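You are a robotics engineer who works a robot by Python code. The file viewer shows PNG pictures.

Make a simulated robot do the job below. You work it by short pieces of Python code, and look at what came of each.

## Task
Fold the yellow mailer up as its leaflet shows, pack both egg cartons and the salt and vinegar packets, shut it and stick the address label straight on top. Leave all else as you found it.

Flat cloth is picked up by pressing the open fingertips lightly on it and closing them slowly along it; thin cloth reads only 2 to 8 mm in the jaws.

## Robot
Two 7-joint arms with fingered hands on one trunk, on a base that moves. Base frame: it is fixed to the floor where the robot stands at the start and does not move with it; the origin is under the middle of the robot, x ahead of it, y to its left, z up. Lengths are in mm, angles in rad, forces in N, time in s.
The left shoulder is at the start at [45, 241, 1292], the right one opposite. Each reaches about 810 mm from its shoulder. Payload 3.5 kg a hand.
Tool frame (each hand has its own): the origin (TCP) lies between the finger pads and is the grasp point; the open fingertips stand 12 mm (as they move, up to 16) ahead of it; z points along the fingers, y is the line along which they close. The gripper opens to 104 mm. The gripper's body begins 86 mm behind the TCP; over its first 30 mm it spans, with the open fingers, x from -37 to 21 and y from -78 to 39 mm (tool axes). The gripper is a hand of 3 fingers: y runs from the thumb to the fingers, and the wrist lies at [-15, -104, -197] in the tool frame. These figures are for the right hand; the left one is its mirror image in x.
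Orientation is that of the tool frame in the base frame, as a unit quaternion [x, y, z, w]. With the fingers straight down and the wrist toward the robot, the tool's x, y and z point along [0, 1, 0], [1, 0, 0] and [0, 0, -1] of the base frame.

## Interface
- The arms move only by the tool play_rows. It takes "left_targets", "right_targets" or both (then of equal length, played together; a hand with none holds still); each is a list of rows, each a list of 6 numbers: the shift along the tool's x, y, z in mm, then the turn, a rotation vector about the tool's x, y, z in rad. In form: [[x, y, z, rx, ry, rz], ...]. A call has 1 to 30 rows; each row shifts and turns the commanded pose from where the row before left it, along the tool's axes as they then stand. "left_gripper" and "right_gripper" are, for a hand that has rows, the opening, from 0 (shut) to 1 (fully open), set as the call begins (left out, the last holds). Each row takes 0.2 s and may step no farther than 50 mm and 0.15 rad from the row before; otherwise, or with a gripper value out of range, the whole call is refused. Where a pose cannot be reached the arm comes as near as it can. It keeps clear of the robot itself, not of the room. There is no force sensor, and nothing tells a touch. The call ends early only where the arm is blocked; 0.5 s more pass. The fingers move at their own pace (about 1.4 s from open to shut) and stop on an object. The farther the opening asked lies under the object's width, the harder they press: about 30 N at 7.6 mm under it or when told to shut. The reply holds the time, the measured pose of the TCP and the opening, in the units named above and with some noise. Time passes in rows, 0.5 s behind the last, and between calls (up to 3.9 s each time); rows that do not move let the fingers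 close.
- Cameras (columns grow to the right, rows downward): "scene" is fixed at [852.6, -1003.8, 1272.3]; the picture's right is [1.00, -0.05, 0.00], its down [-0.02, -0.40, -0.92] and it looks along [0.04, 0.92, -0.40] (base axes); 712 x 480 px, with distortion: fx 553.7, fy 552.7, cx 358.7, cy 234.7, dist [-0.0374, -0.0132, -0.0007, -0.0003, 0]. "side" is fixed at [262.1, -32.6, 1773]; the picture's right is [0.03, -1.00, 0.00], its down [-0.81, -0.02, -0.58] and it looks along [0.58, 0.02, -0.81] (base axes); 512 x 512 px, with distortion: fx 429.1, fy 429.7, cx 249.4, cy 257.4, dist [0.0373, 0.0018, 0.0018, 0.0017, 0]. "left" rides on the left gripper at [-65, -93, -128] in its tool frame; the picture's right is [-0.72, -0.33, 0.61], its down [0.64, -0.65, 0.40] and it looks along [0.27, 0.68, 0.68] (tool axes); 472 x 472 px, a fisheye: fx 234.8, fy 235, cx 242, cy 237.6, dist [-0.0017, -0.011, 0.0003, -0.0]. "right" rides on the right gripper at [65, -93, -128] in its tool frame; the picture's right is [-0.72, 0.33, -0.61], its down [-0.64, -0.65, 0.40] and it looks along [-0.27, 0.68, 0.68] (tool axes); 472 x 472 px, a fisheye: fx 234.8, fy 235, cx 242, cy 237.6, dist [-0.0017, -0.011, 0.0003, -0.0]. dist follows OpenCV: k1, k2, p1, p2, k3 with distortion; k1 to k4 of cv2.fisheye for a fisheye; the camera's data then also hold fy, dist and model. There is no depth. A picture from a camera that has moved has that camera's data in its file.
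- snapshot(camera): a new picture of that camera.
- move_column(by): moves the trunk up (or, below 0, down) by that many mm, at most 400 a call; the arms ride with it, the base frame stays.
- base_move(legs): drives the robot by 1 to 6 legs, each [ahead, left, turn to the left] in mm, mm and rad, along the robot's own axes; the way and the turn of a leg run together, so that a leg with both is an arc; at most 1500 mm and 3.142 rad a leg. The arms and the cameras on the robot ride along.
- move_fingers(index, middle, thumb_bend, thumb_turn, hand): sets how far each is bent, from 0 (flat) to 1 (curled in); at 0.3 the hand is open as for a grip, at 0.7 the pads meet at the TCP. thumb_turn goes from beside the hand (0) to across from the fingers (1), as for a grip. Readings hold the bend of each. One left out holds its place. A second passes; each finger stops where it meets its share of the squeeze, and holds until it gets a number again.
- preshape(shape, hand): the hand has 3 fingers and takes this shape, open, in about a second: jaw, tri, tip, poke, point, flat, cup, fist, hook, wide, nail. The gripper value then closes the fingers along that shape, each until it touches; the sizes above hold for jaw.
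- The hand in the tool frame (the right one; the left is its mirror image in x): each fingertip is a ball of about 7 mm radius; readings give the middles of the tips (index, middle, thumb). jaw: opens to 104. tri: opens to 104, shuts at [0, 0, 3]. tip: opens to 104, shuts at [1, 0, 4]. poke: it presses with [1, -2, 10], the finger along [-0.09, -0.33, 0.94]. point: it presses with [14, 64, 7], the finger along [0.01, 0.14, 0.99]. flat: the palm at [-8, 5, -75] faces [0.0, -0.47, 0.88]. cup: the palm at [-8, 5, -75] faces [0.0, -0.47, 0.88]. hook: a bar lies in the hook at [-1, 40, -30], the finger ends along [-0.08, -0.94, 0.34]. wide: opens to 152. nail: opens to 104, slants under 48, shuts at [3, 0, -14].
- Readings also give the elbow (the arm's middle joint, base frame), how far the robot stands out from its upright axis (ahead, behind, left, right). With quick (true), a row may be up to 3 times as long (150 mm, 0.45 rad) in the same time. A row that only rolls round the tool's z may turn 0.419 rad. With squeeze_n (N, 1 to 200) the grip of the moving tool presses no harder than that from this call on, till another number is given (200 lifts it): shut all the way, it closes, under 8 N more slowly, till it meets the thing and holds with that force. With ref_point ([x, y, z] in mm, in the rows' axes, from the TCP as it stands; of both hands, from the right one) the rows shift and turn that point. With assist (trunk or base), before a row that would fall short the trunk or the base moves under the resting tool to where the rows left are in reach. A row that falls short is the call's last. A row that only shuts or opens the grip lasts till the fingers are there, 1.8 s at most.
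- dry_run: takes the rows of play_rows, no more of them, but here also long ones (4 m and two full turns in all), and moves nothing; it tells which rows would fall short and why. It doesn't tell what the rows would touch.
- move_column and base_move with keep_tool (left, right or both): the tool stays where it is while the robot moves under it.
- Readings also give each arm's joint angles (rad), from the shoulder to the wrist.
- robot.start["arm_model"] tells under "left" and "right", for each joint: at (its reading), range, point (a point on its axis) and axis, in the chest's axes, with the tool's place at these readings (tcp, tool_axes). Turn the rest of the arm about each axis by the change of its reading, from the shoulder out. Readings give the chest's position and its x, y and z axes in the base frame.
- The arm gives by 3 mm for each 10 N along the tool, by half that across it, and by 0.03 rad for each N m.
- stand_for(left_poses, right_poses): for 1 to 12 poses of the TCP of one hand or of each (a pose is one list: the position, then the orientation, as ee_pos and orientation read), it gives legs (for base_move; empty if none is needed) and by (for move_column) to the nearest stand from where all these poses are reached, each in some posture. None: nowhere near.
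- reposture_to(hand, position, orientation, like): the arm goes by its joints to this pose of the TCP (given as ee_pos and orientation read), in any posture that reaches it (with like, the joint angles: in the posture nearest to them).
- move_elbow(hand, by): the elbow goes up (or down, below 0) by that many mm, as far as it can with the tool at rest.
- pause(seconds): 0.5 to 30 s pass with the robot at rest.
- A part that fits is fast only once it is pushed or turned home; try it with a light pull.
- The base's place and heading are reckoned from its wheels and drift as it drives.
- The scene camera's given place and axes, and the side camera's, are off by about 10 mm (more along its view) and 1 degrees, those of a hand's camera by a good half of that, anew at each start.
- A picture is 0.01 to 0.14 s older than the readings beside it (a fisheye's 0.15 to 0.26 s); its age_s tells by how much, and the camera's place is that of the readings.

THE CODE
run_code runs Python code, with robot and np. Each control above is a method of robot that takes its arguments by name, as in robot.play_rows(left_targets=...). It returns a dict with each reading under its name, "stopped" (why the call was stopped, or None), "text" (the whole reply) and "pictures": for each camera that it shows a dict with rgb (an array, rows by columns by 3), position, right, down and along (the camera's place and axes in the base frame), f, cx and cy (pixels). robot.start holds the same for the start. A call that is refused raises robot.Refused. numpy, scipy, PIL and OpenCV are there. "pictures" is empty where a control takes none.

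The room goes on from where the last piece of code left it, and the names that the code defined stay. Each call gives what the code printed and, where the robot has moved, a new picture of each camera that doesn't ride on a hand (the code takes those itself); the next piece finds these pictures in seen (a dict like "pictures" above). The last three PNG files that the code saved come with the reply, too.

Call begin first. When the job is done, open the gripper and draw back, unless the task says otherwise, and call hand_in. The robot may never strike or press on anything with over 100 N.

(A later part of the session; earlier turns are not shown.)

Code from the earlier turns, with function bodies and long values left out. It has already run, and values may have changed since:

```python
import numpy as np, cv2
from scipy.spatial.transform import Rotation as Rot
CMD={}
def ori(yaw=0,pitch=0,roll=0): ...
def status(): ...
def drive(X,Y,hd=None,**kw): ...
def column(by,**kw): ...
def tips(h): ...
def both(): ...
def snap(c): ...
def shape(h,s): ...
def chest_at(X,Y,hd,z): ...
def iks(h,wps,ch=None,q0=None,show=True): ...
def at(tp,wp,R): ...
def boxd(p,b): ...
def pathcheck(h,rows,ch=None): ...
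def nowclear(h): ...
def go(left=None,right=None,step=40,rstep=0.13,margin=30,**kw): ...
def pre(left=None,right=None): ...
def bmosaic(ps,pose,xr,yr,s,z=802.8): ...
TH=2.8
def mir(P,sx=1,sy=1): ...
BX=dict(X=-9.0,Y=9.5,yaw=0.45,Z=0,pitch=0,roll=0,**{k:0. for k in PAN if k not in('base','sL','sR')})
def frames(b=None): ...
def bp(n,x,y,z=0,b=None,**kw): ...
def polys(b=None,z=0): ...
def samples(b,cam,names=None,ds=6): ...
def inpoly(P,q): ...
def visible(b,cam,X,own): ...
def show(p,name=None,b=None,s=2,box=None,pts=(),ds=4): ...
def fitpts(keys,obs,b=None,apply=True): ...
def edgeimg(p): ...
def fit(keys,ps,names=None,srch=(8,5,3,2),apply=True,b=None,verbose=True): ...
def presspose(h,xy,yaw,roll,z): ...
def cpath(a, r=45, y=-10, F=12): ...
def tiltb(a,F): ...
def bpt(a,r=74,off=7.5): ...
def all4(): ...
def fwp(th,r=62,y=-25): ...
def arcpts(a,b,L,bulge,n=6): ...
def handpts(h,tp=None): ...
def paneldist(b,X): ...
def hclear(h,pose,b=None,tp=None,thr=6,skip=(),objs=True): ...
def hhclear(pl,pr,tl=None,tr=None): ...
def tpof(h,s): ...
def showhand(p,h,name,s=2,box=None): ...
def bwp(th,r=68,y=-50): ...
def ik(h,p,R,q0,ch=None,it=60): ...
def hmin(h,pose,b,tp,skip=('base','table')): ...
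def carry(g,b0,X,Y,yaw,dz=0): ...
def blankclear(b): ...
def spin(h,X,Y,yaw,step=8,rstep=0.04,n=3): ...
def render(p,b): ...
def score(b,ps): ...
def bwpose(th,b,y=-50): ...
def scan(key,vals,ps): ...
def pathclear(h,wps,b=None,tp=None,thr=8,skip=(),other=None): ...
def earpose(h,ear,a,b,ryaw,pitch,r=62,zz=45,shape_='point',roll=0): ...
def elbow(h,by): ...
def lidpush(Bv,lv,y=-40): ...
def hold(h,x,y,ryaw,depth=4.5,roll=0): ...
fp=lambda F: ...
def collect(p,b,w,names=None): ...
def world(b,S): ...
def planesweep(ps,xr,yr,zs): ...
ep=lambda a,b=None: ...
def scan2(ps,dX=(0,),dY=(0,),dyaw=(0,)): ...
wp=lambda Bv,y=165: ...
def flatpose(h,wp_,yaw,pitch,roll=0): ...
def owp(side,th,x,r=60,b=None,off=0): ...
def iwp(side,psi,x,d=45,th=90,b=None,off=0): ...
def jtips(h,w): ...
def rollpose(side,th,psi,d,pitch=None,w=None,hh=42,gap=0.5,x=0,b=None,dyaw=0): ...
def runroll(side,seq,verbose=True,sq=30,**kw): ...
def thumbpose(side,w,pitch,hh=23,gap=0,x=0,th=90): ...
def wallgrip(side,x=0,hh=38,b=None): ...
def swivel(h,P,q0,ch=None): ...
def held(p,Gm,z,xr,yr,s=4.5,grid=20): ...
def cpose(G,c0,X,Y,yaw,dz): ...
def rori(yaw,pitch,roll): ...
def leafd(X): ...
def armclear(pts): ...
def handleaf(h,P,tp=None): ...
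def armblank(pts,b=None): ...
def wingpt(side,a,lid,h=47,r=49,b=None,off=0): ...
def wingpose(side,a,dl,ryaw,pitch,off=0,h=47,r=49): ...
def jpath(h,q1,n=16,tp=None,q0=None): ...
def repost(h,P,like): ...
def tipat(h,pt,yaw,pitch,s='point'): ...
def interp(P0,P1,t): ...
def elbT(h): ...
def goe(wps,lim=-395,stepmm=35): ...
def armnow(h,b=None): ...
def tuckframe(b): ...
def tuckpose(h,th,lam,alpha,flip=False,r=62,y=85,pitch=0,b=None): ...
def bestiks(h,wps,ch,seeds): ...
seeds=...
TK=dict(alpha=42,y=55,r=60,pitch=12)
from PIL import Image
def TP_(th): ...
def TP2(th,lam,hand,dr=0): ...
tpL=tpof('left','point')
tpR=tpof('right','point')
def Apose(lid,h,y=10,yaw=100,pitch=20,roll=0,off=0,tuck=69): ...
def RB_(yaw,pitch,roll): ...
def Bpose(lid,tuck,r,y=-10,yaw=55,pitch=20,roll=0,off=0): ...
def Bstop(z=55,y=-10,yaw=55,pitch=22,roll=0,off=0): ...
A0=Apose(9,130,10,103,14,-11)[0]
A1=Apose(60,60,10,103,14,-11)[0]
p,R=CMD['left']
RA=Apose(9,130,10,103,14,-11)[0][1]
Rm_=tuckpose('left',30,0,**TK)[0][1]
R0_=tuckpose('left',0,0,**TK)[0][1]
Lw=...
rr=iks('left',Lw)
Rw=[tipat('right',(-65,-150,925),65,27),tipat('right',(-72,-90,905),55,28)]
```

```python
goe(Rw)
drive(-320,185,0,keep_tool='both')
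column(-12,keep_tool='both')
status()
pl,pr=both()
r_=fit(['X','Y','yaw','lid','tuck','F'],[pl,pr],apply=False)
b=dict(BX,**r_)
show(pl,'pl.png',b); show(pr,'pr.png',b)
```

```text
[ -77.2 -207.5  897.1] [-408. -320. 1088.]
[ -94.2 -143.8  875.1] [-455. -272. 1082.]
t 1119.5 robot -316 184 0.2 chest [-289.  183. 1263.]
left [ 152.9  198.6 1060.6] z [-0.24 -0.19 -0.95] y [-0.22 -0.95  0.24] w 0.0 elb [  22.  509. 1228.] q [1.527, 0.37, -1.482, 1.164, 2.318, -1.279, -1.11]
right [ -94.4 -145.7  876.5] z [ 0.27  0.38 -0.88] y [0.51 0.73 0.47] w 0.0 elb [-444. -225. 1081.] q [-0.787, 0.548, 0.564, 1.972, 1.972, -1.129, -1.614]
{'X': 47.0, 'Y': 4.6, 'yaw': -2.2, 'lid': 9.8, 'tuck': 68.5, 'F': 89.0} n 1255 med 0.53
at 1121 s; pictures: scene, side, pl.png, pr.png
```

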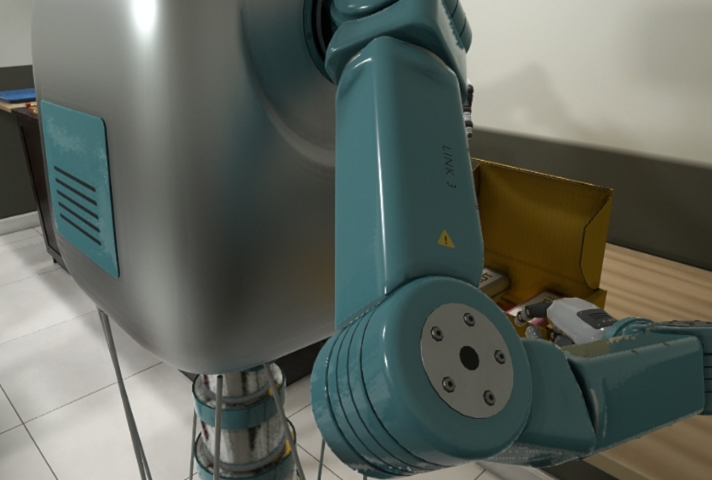

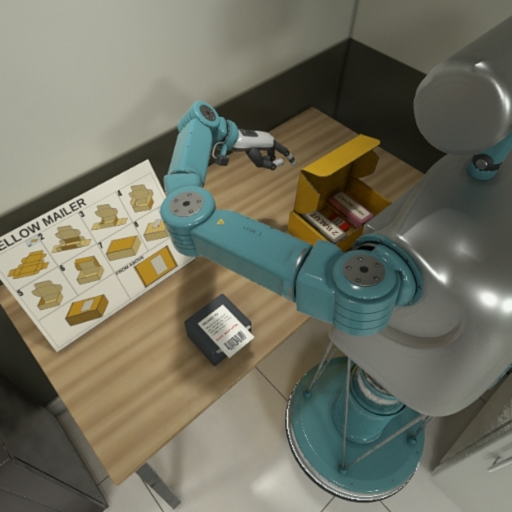

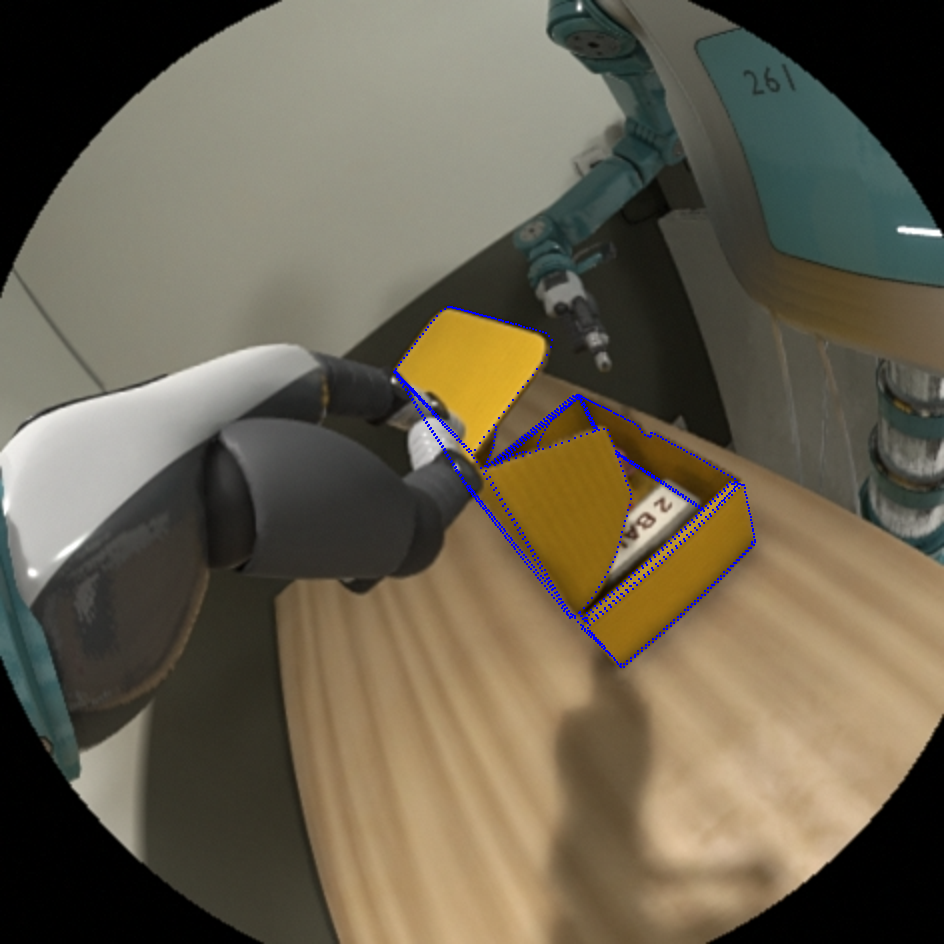

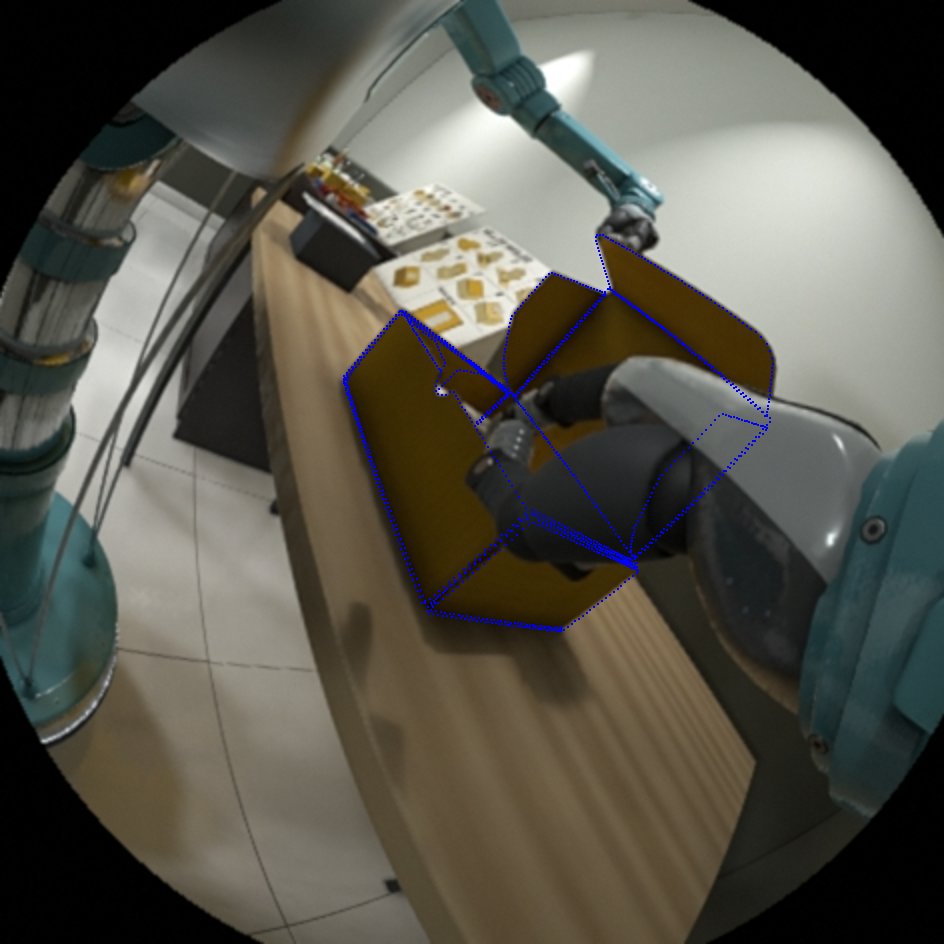

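```python
BX.update(X=47.3,Y=4.7,yaw=-2.3,lid=9.6,tuck=68.7,F=88.8)
BO=(50,28,0)
S1=Bstop(52,-5,*BO,off=22); S2=Bstop(52,-5,*BO,off=1.5)
Rw=[(S1[0]+[0,-20,15],S1[1]),S1,S2]
pathclear('right',Rw,tp=tpR,thr=15)
AO=(103,14,-11)
Aw=[(Apose(9.6,130,10,*AO,off=22)[0][0]+[0,110,30],Apose(9.6,130,10,*AO)[0][1]),Apose(9.6,130,10,*AO,off=18)[0],Apose(9.6,130,10,*AO,off=6)[0]]
pathclear('left',Aw,tp=tpL,thr=15)
pre(left=Aw); pre(right=Rw)
```

```text
right path: [('index_tip~F', 1.0), ('index_d~F', 3.0), ('index~F', 7.0), ('middle~F', 10.0)] other hand (294, 'index_tip', 'index')
left path: [('index_tip~lid', 6.0), ('index_d~lid', 10.0)] other hand (242, 'index_tip', 'index_d')
left ((149.1133787169804, 'leaflet'), np.float64(23.436335307417913), array([  20.,  363., 1200.]), array([ 1.44, -0.11, -1.51,  0.62,  2.29, -1.25, -1.23]))
every row is in reach
right ((93.73960716502395, 'table'), np.float64(4.91052408067351e-13), array([-446., -172., 1044.]), array([-0.7 ,  0.36,  0.25,  2.05,  1.65, -0.83, -1.52]))
every row is in reach
at 1121 s; pictures: scene, side
```

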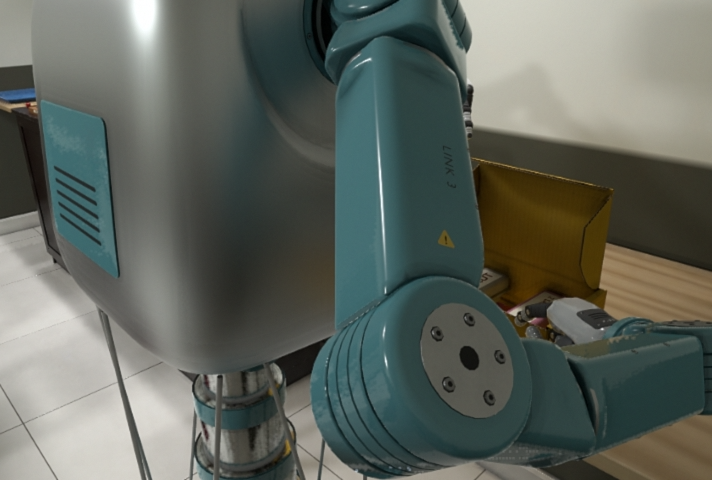

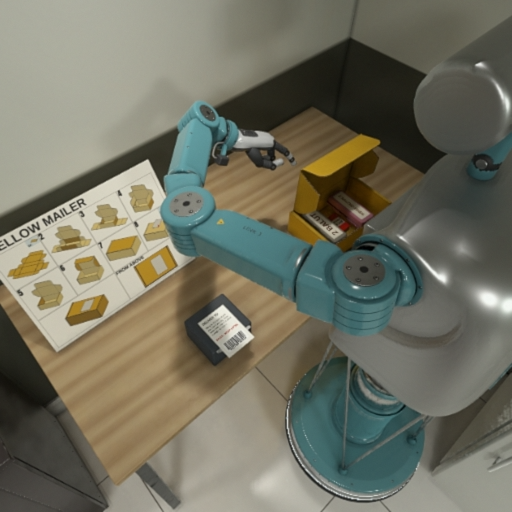

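```python
go(right=Rw,check=True,step=25)
Aw=[Aw[0],Apose(9.6,130,25,*AO,off=13)[0],Apose(9.6,130,12,*AO,off=6)[0]]
go(left=Aw,check=True,step=25)
status(); print(tips('left')[0],tips('right')[0])
pl,pr=both()
r_=fit(['X','Y','yaw','lid','tuck'],[pl,pr],apply=False)
b=dict(BX,**r_)
show(pl,'pl.png',b); show(pr,'pr.png',b)
```

```text
right at [-70.4 -47.5 823.1] err [ 0.5 -0.5 -0.4] rot [-0.002 -0.003  0.001] w 0.0
left at [159.5  71.2 997.5] err [-0.2  1.2 -1. ] rot [-0.001 -0.003 -0.003] w 0.0
t 1124.1 robot -316 184 0.2 chest [-290.  184. 1264.]
left [159.5  71.2 997.5] z [-0.24 -0.18 -0.95] y [-0.22 -0.95  0.24] w 0.0 elb [  18.  369. 1201.] q [1.433, -0.094, -1.513, 0.644, 2.285, -1.239, -1.237]
right [-70.7 -47.3 823.4] z [ 0.32  0.34 -0.88] y [0.59 0.66 0.47] w 0.0 elb [-445. -168. 1043.] q [-0.696, 0.349, 0.253, 2.04, 1.649, -0.848, -1.534]
[ 133.319   16.247 1014.633] [-44.012   2.768 852.812]
{'X': 46.9, 'Y': 4.8, 'yaw': -2.1, 'lid': 8.4, 'tuck': 68.2} n 1236 med 0.71
at 1125 s; pictures: scene, side, pl.png, pr.png
```

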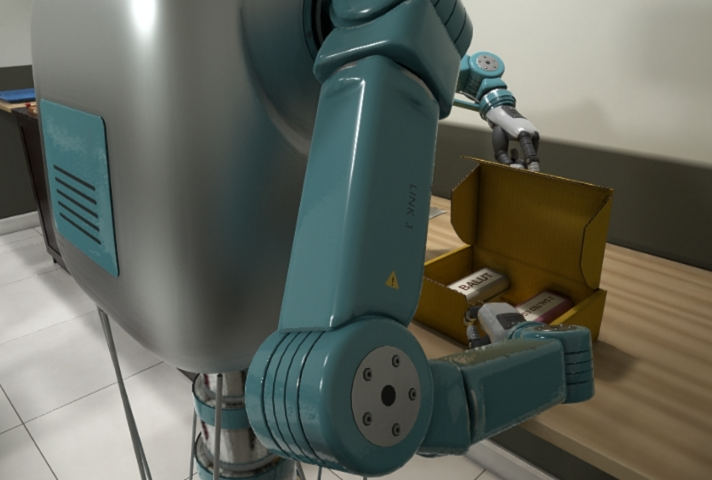

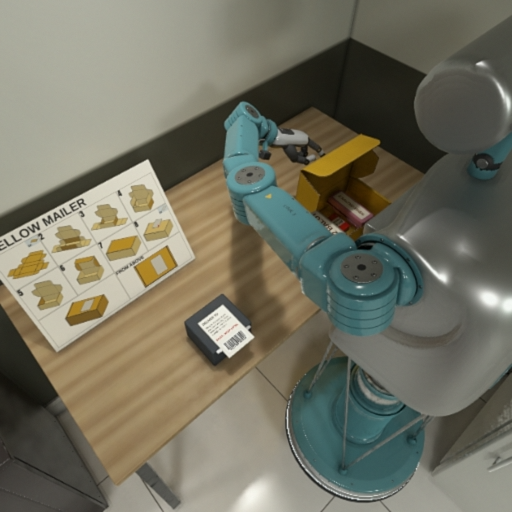

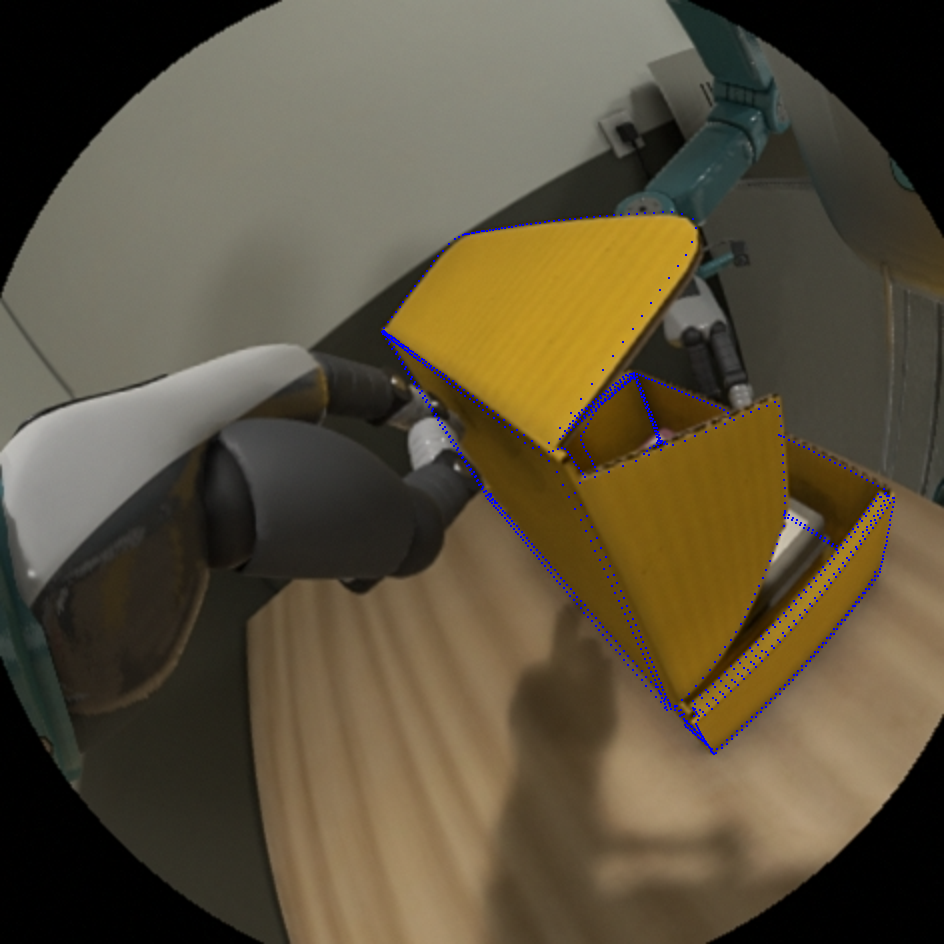

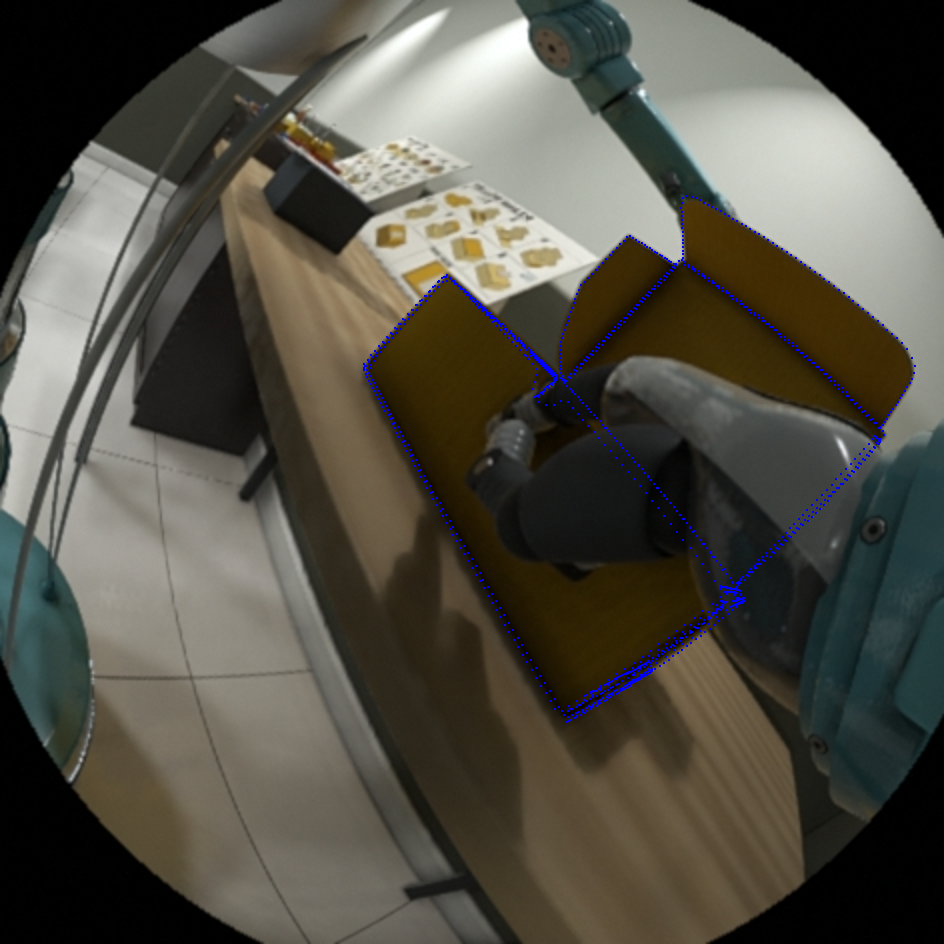

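```python
BX.update(X=47.1,Y=4.8,yaw=-2.2,lid=9,tuck=68.5)
W=[Apose(l,130,8,*AO) for l in [9,15,22,29,35]]
print([hclear('left',P,b,tpL,12) for P,b in W[-2:]])
go(left=[w[0] for w in W],check=True,step=10)
pl,pr=both()
r_=fit(['X','Y','yaw','lid','tuck'],[pl,pr],b=dict(BX,lid=35),apply=False)
b=dict(BX,**r_)
show(pl,'pl.png',b); show(pr,'pr.png',b)
```

```text
['index_tip~lid:-0 index_d~lid:7', 'index_tip~lid:-0 index_d~lid:8']
left at [ 97.2  70.8 981.7] err [-0.7  2.1 -1.7] rot [ 0.004  0.004 -0.   ] w 0.0
{'X': 41.2, 'Y': 4.7, 'yaw': -2.1, 'lid': 33.9, 'tuck': 67.9} n 1033 med 0.66
at 1128 s; pictures: scene, side, pl.png, pr.png
```

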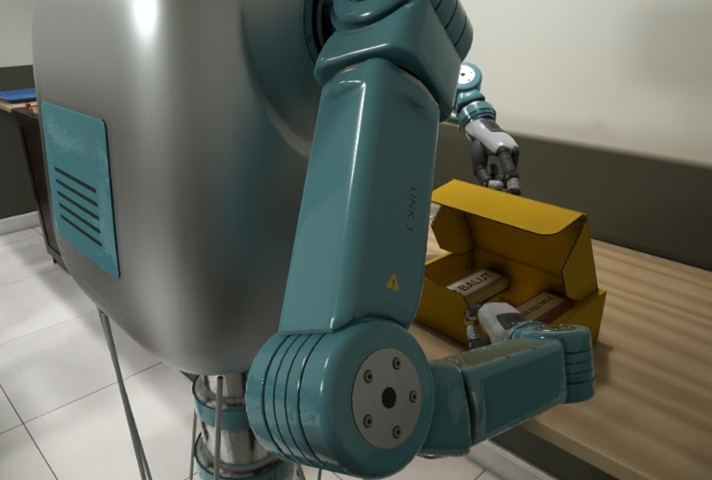

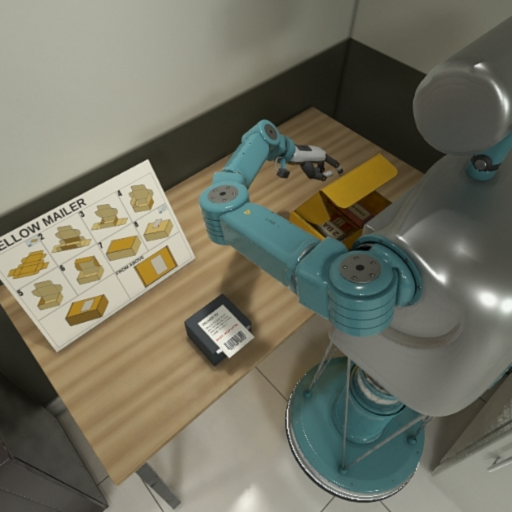

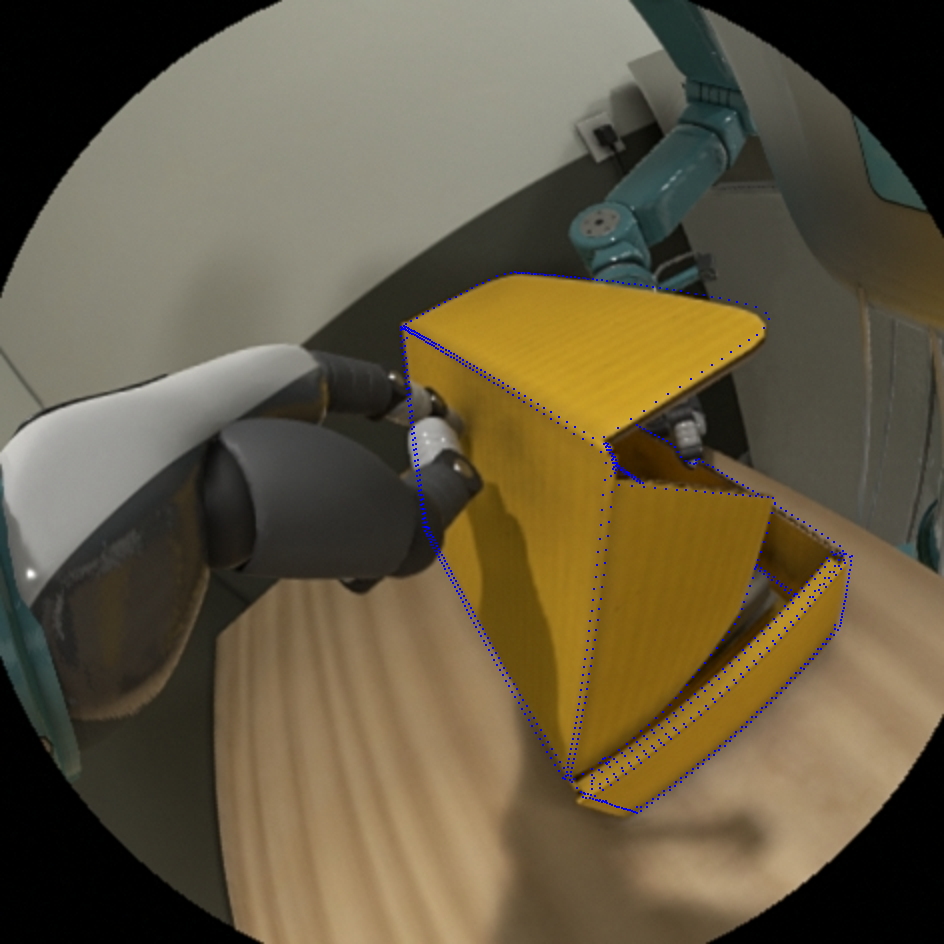

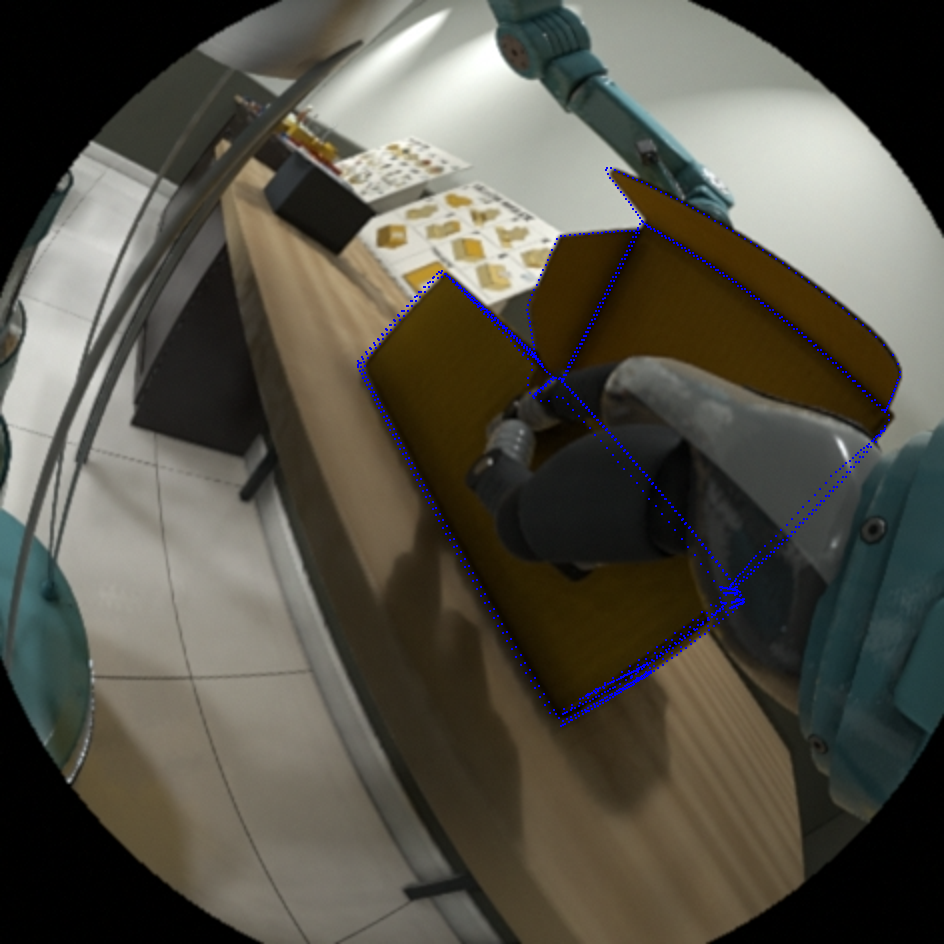

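```python
r_=fit(['X','Y','yaw','lid','tuck','B','F'],[pl,pr],b=dict(BX,lid=31,B=90),apply=False)
b=dict(BX,**r_)
show(pl,'pl.png',b); show(pr,'pr.png',b)
im=Image.fromarray(seen['scene']['rgb']).crop((400,160,640,380)).resize((960,880),Image.LANCZOS); im.save('c0.png')
```

```text
{'X': 46.8, 'Y': 4.7, 'yaw': -2.3, 'lid': 28.8, 'tuck': 69.0, 'B': 90.7, 'F': 86.6} n 1080 med 0.51
at 1128 s; pictures: pl.png, pr.png, c0.png
```

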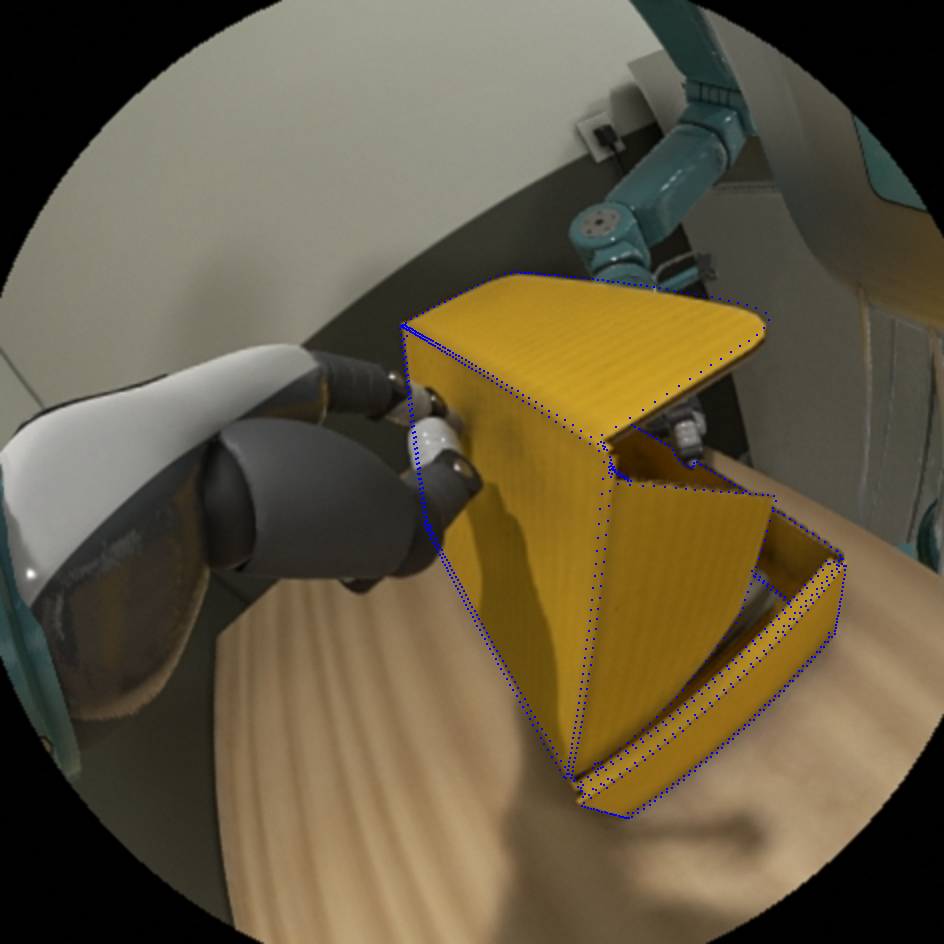

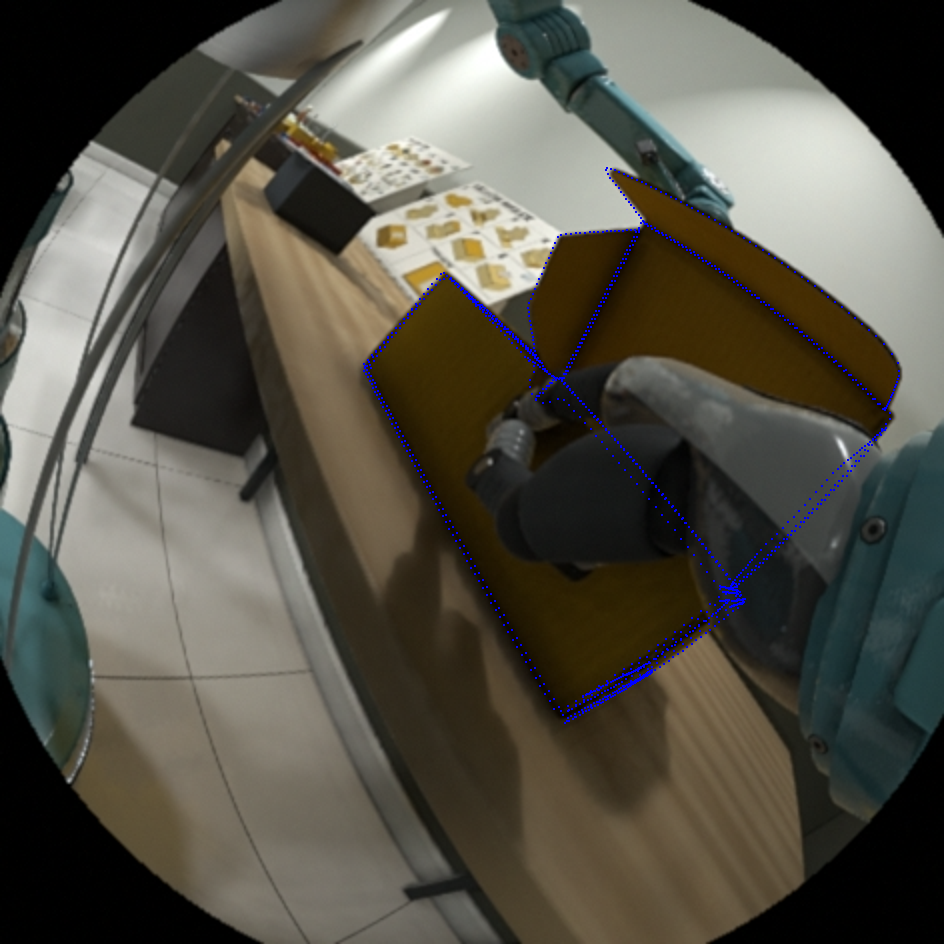

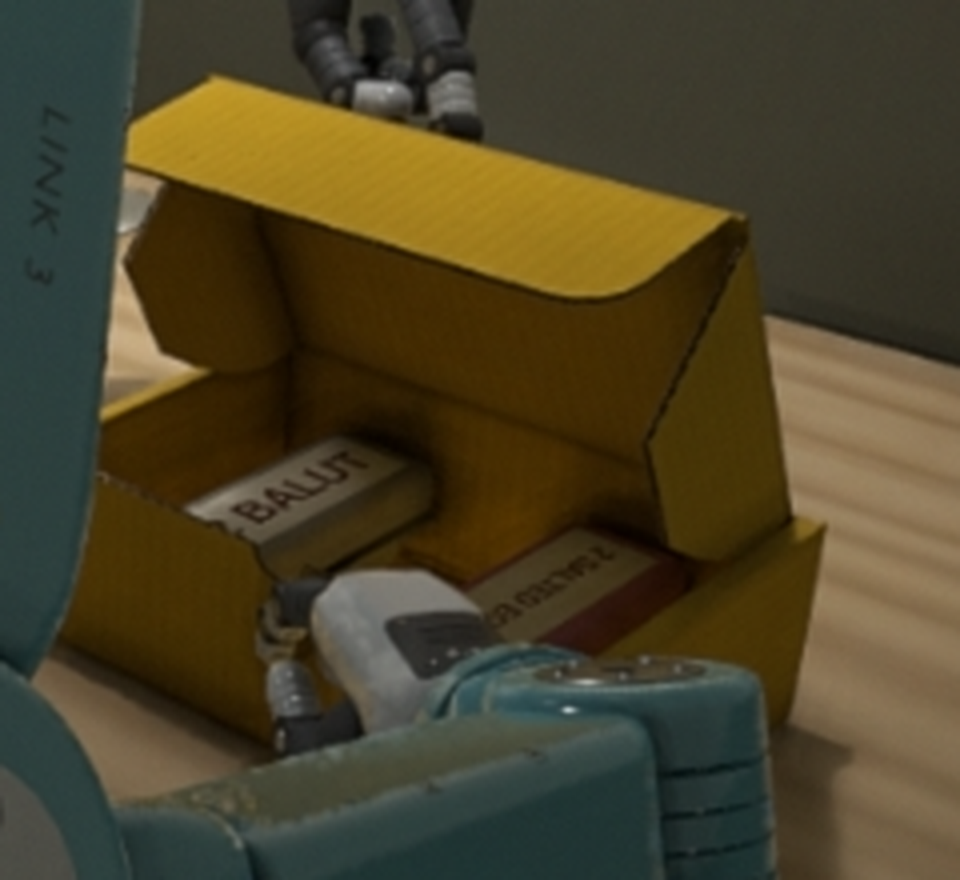

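```python
BX.update(X=46.8,Y=4.7,yaw=-2.3,lid=29,tuck=69,B=90.5,F=87.5)
AO2=(105,11,-13)
W=[Apose(34,128,8,*AO),Apose(41,124,8,104,12,-12),Apose(48,118,8,*AO2)]
print(W[0][0][0]-CMD['left'][0])
print([hclear('left',P,b,tpL,14) for P,b in W], hclear('right',CMD['right'],W[-1][1],tpR,40))
go(left=[w[0] for w in W],check=True,step=10)
pl,pr=both()
r_=fit(['X','Y','yaw','lid','tuck','B'],[pl,pr],b=dict(BX,lid=48),apply=False)
b=dict(BX,**r_)
show(pl,'pl.png',b); show(pr,'pr.png',b)
ps=snap('scene')
im=Image.fromarray(ps['rgb']).crop((400,160,640,380)).resize((960,880),Image.LANCZOS); im.save('c0.png')
```

```text
[-12.246   0.296  -5.216]
['index_tip~lid:-0 index_d~lid:8', 'index_tip~lid:-0 index_d~lid:9', 'index_tip~lid:-0 index_d~lid:10'] index_tip~F:-0 index_d~F:1 index~F:5 middle~F:8 index_d~pink:25 index_tip~pink:26 palm~F:29 thumb_tip~F:29 index~pink:30 palm~tuck:31 middle_d~F:31 index_tip~balut:33 middle~tuck:35 middle~pink:35 thumb_d~F:35 middle_tip~F:38 index_d~balut:39
left at [ 69.   71.2 953.9] err [-1.8  1.8 -1.3] rot [-0.004  0.001  0.001] w 0.2
{'X': 46.8, 'Y': 5.1, 'yaw': -2.6, 'lid': 47.3, 'tuck': 71.2, 'B': 91.3} n 874 med 0.55
at 1131 s; pictures: scene, side, pl.png, pr.png, c0.png
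```

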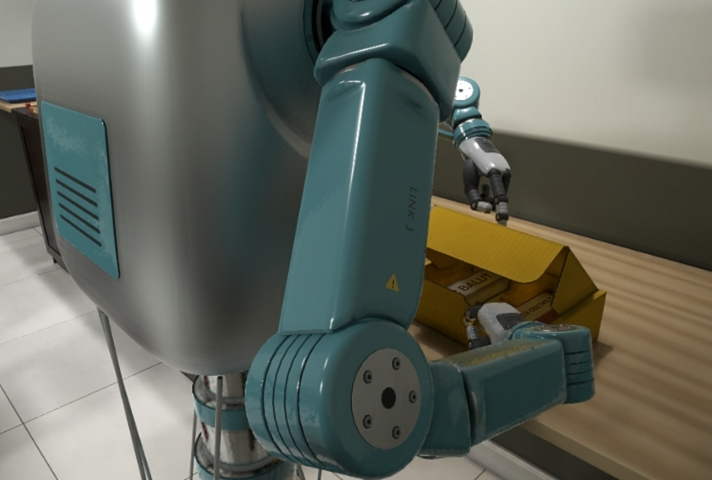

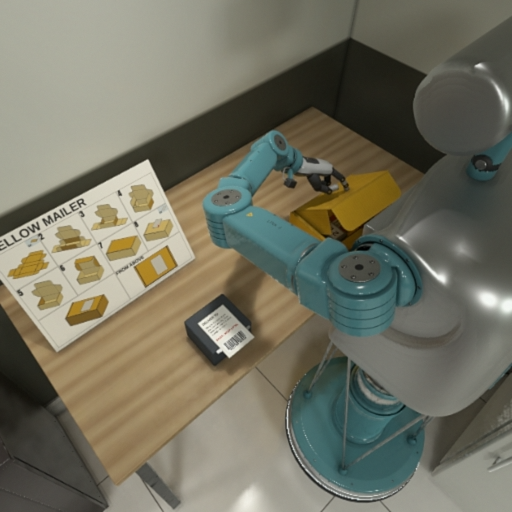

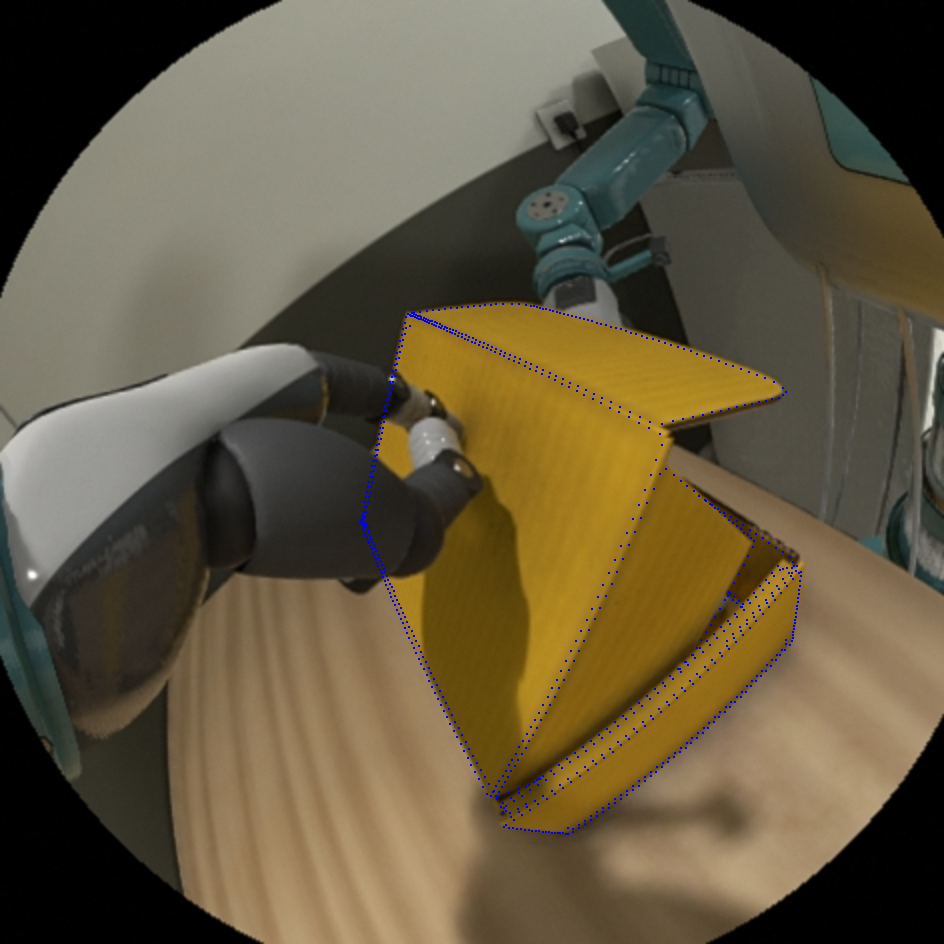

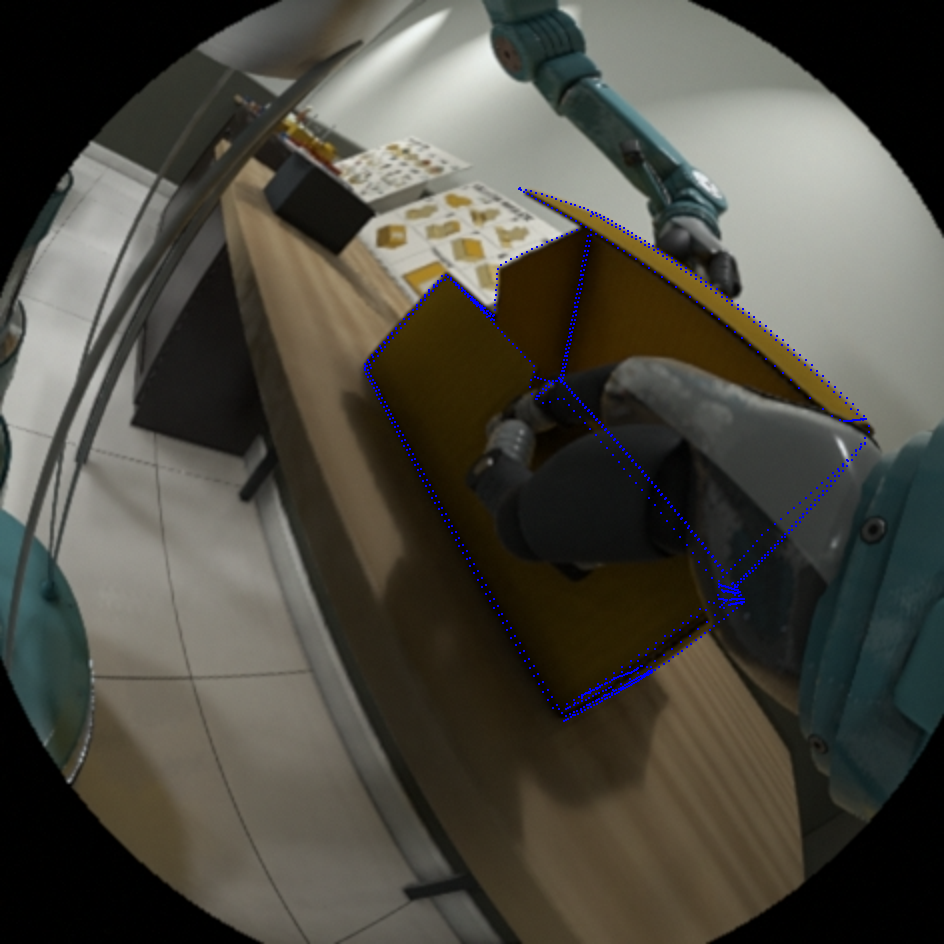

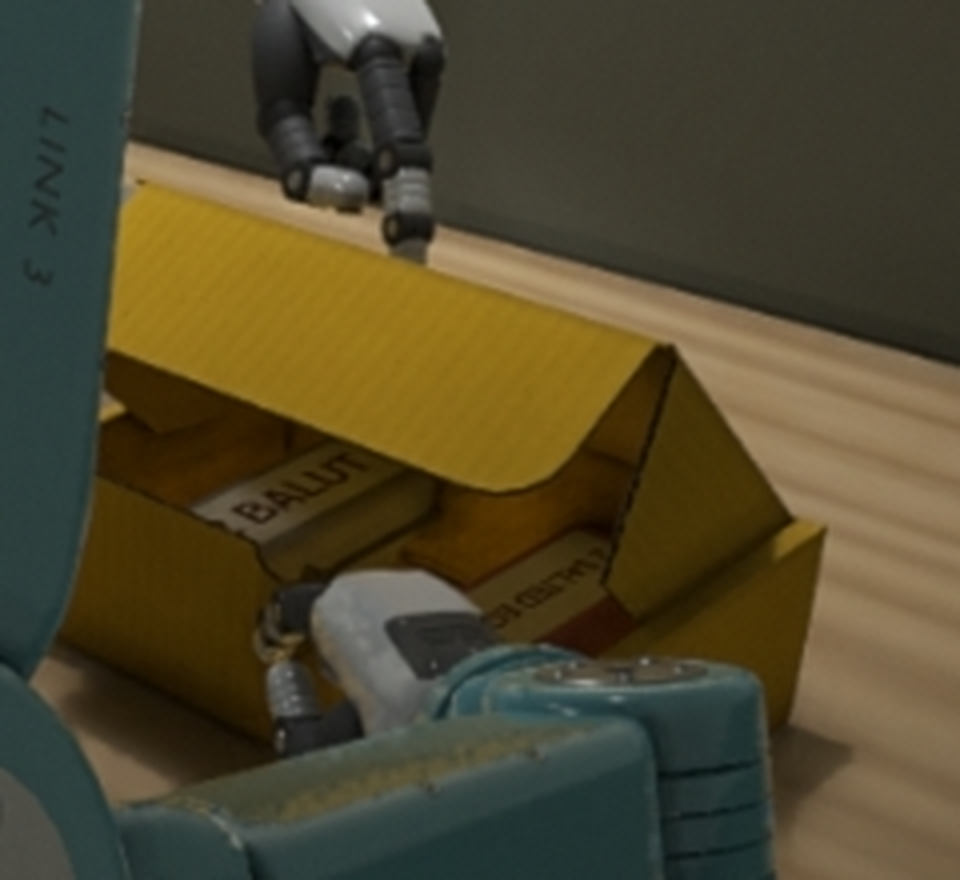

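```python
BX.update(X=46.8,Y=4.9,yaw=-2.4,lid=47.6,tuck=70,B=91.0)
W=[Apose(48,h,8,*AO2) for h in [100,85,72]]
print([hclear('left',P,b,tpL,14) for P,b in W]); pre(left=[w[0] for w in W])
go(left=[w[0] for w in W],check=True,step=12)
pl,pr=both()
r_=fit(['X','Y','yaw','lid','tuck','B'],[pl,pr],b=dict(BX,lid=48),apply=False)
b=dict(BX,**r_)
show(pl,'pl.png',b); show(pr,'pr.png',b)
Bp,bb=Bpose(b['lid'],70,62,-5,*BO,off=10)
p,R=CMD['right']
Rw=[(p+[-48,0,10],R),(np.array([p[0]-50,p[1],Bp[0][2]-15]),R),Bp]
pathclear('right',Rw,b=b,tp=tpR,thr=25); print([w[0].round() for w in Rw]); pre(right=Rw)
```

```text
['index_tip~lid:-0 index_d~lid:10', 'index_tip~lid:0 index_d~lid:10', 'index_tip~lid:0 index_d~lid:10']
left ((199.62380431172284, 'printer'), np.float64(3.4490554312105076e-13), array([  13.,  385., 1160.]), array([ 1.32, -0.04, -1.6 ,  0.86,  2.21, -1.1 , -1.17]))
every row is in reach
left at [102.3  69.1 923.1] err [-1.8  0.9 -1.2] rot [-0.003 -0.002  0.006] w 0.0
{'X': 46.2, 'Y': 5.8, 'yaw': -2.5, 'lid': 46.7, 'tuck': 73.5, 'B': 92.3} n 820 med 0.69
right path: [('index_tip~F', 11.0), ('index_d~F', 12.0), ('index_tip~tuck', 15.0), ('index~F', 16.0), ('middle~F', 19.0), ('index_d~tuck', 24.0)] other hand (122, 'index_tip', 'index_tip')
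[array([-119.,  -47.,  833.]), array([-121.,  -47.,  932.]), array([-82., -46., 947.])]
right ((65.01086475919226, 'microwave'), np.float64(4.569537454743235e-13), array([-474., -207., 1096.]), array([-0.91,  0.47,  0.48,  2.48,  1.61, -0.82, -1.12]))
every row is in reach
at 1134 s; pictures: scene, side, pl.png, pr.png
```

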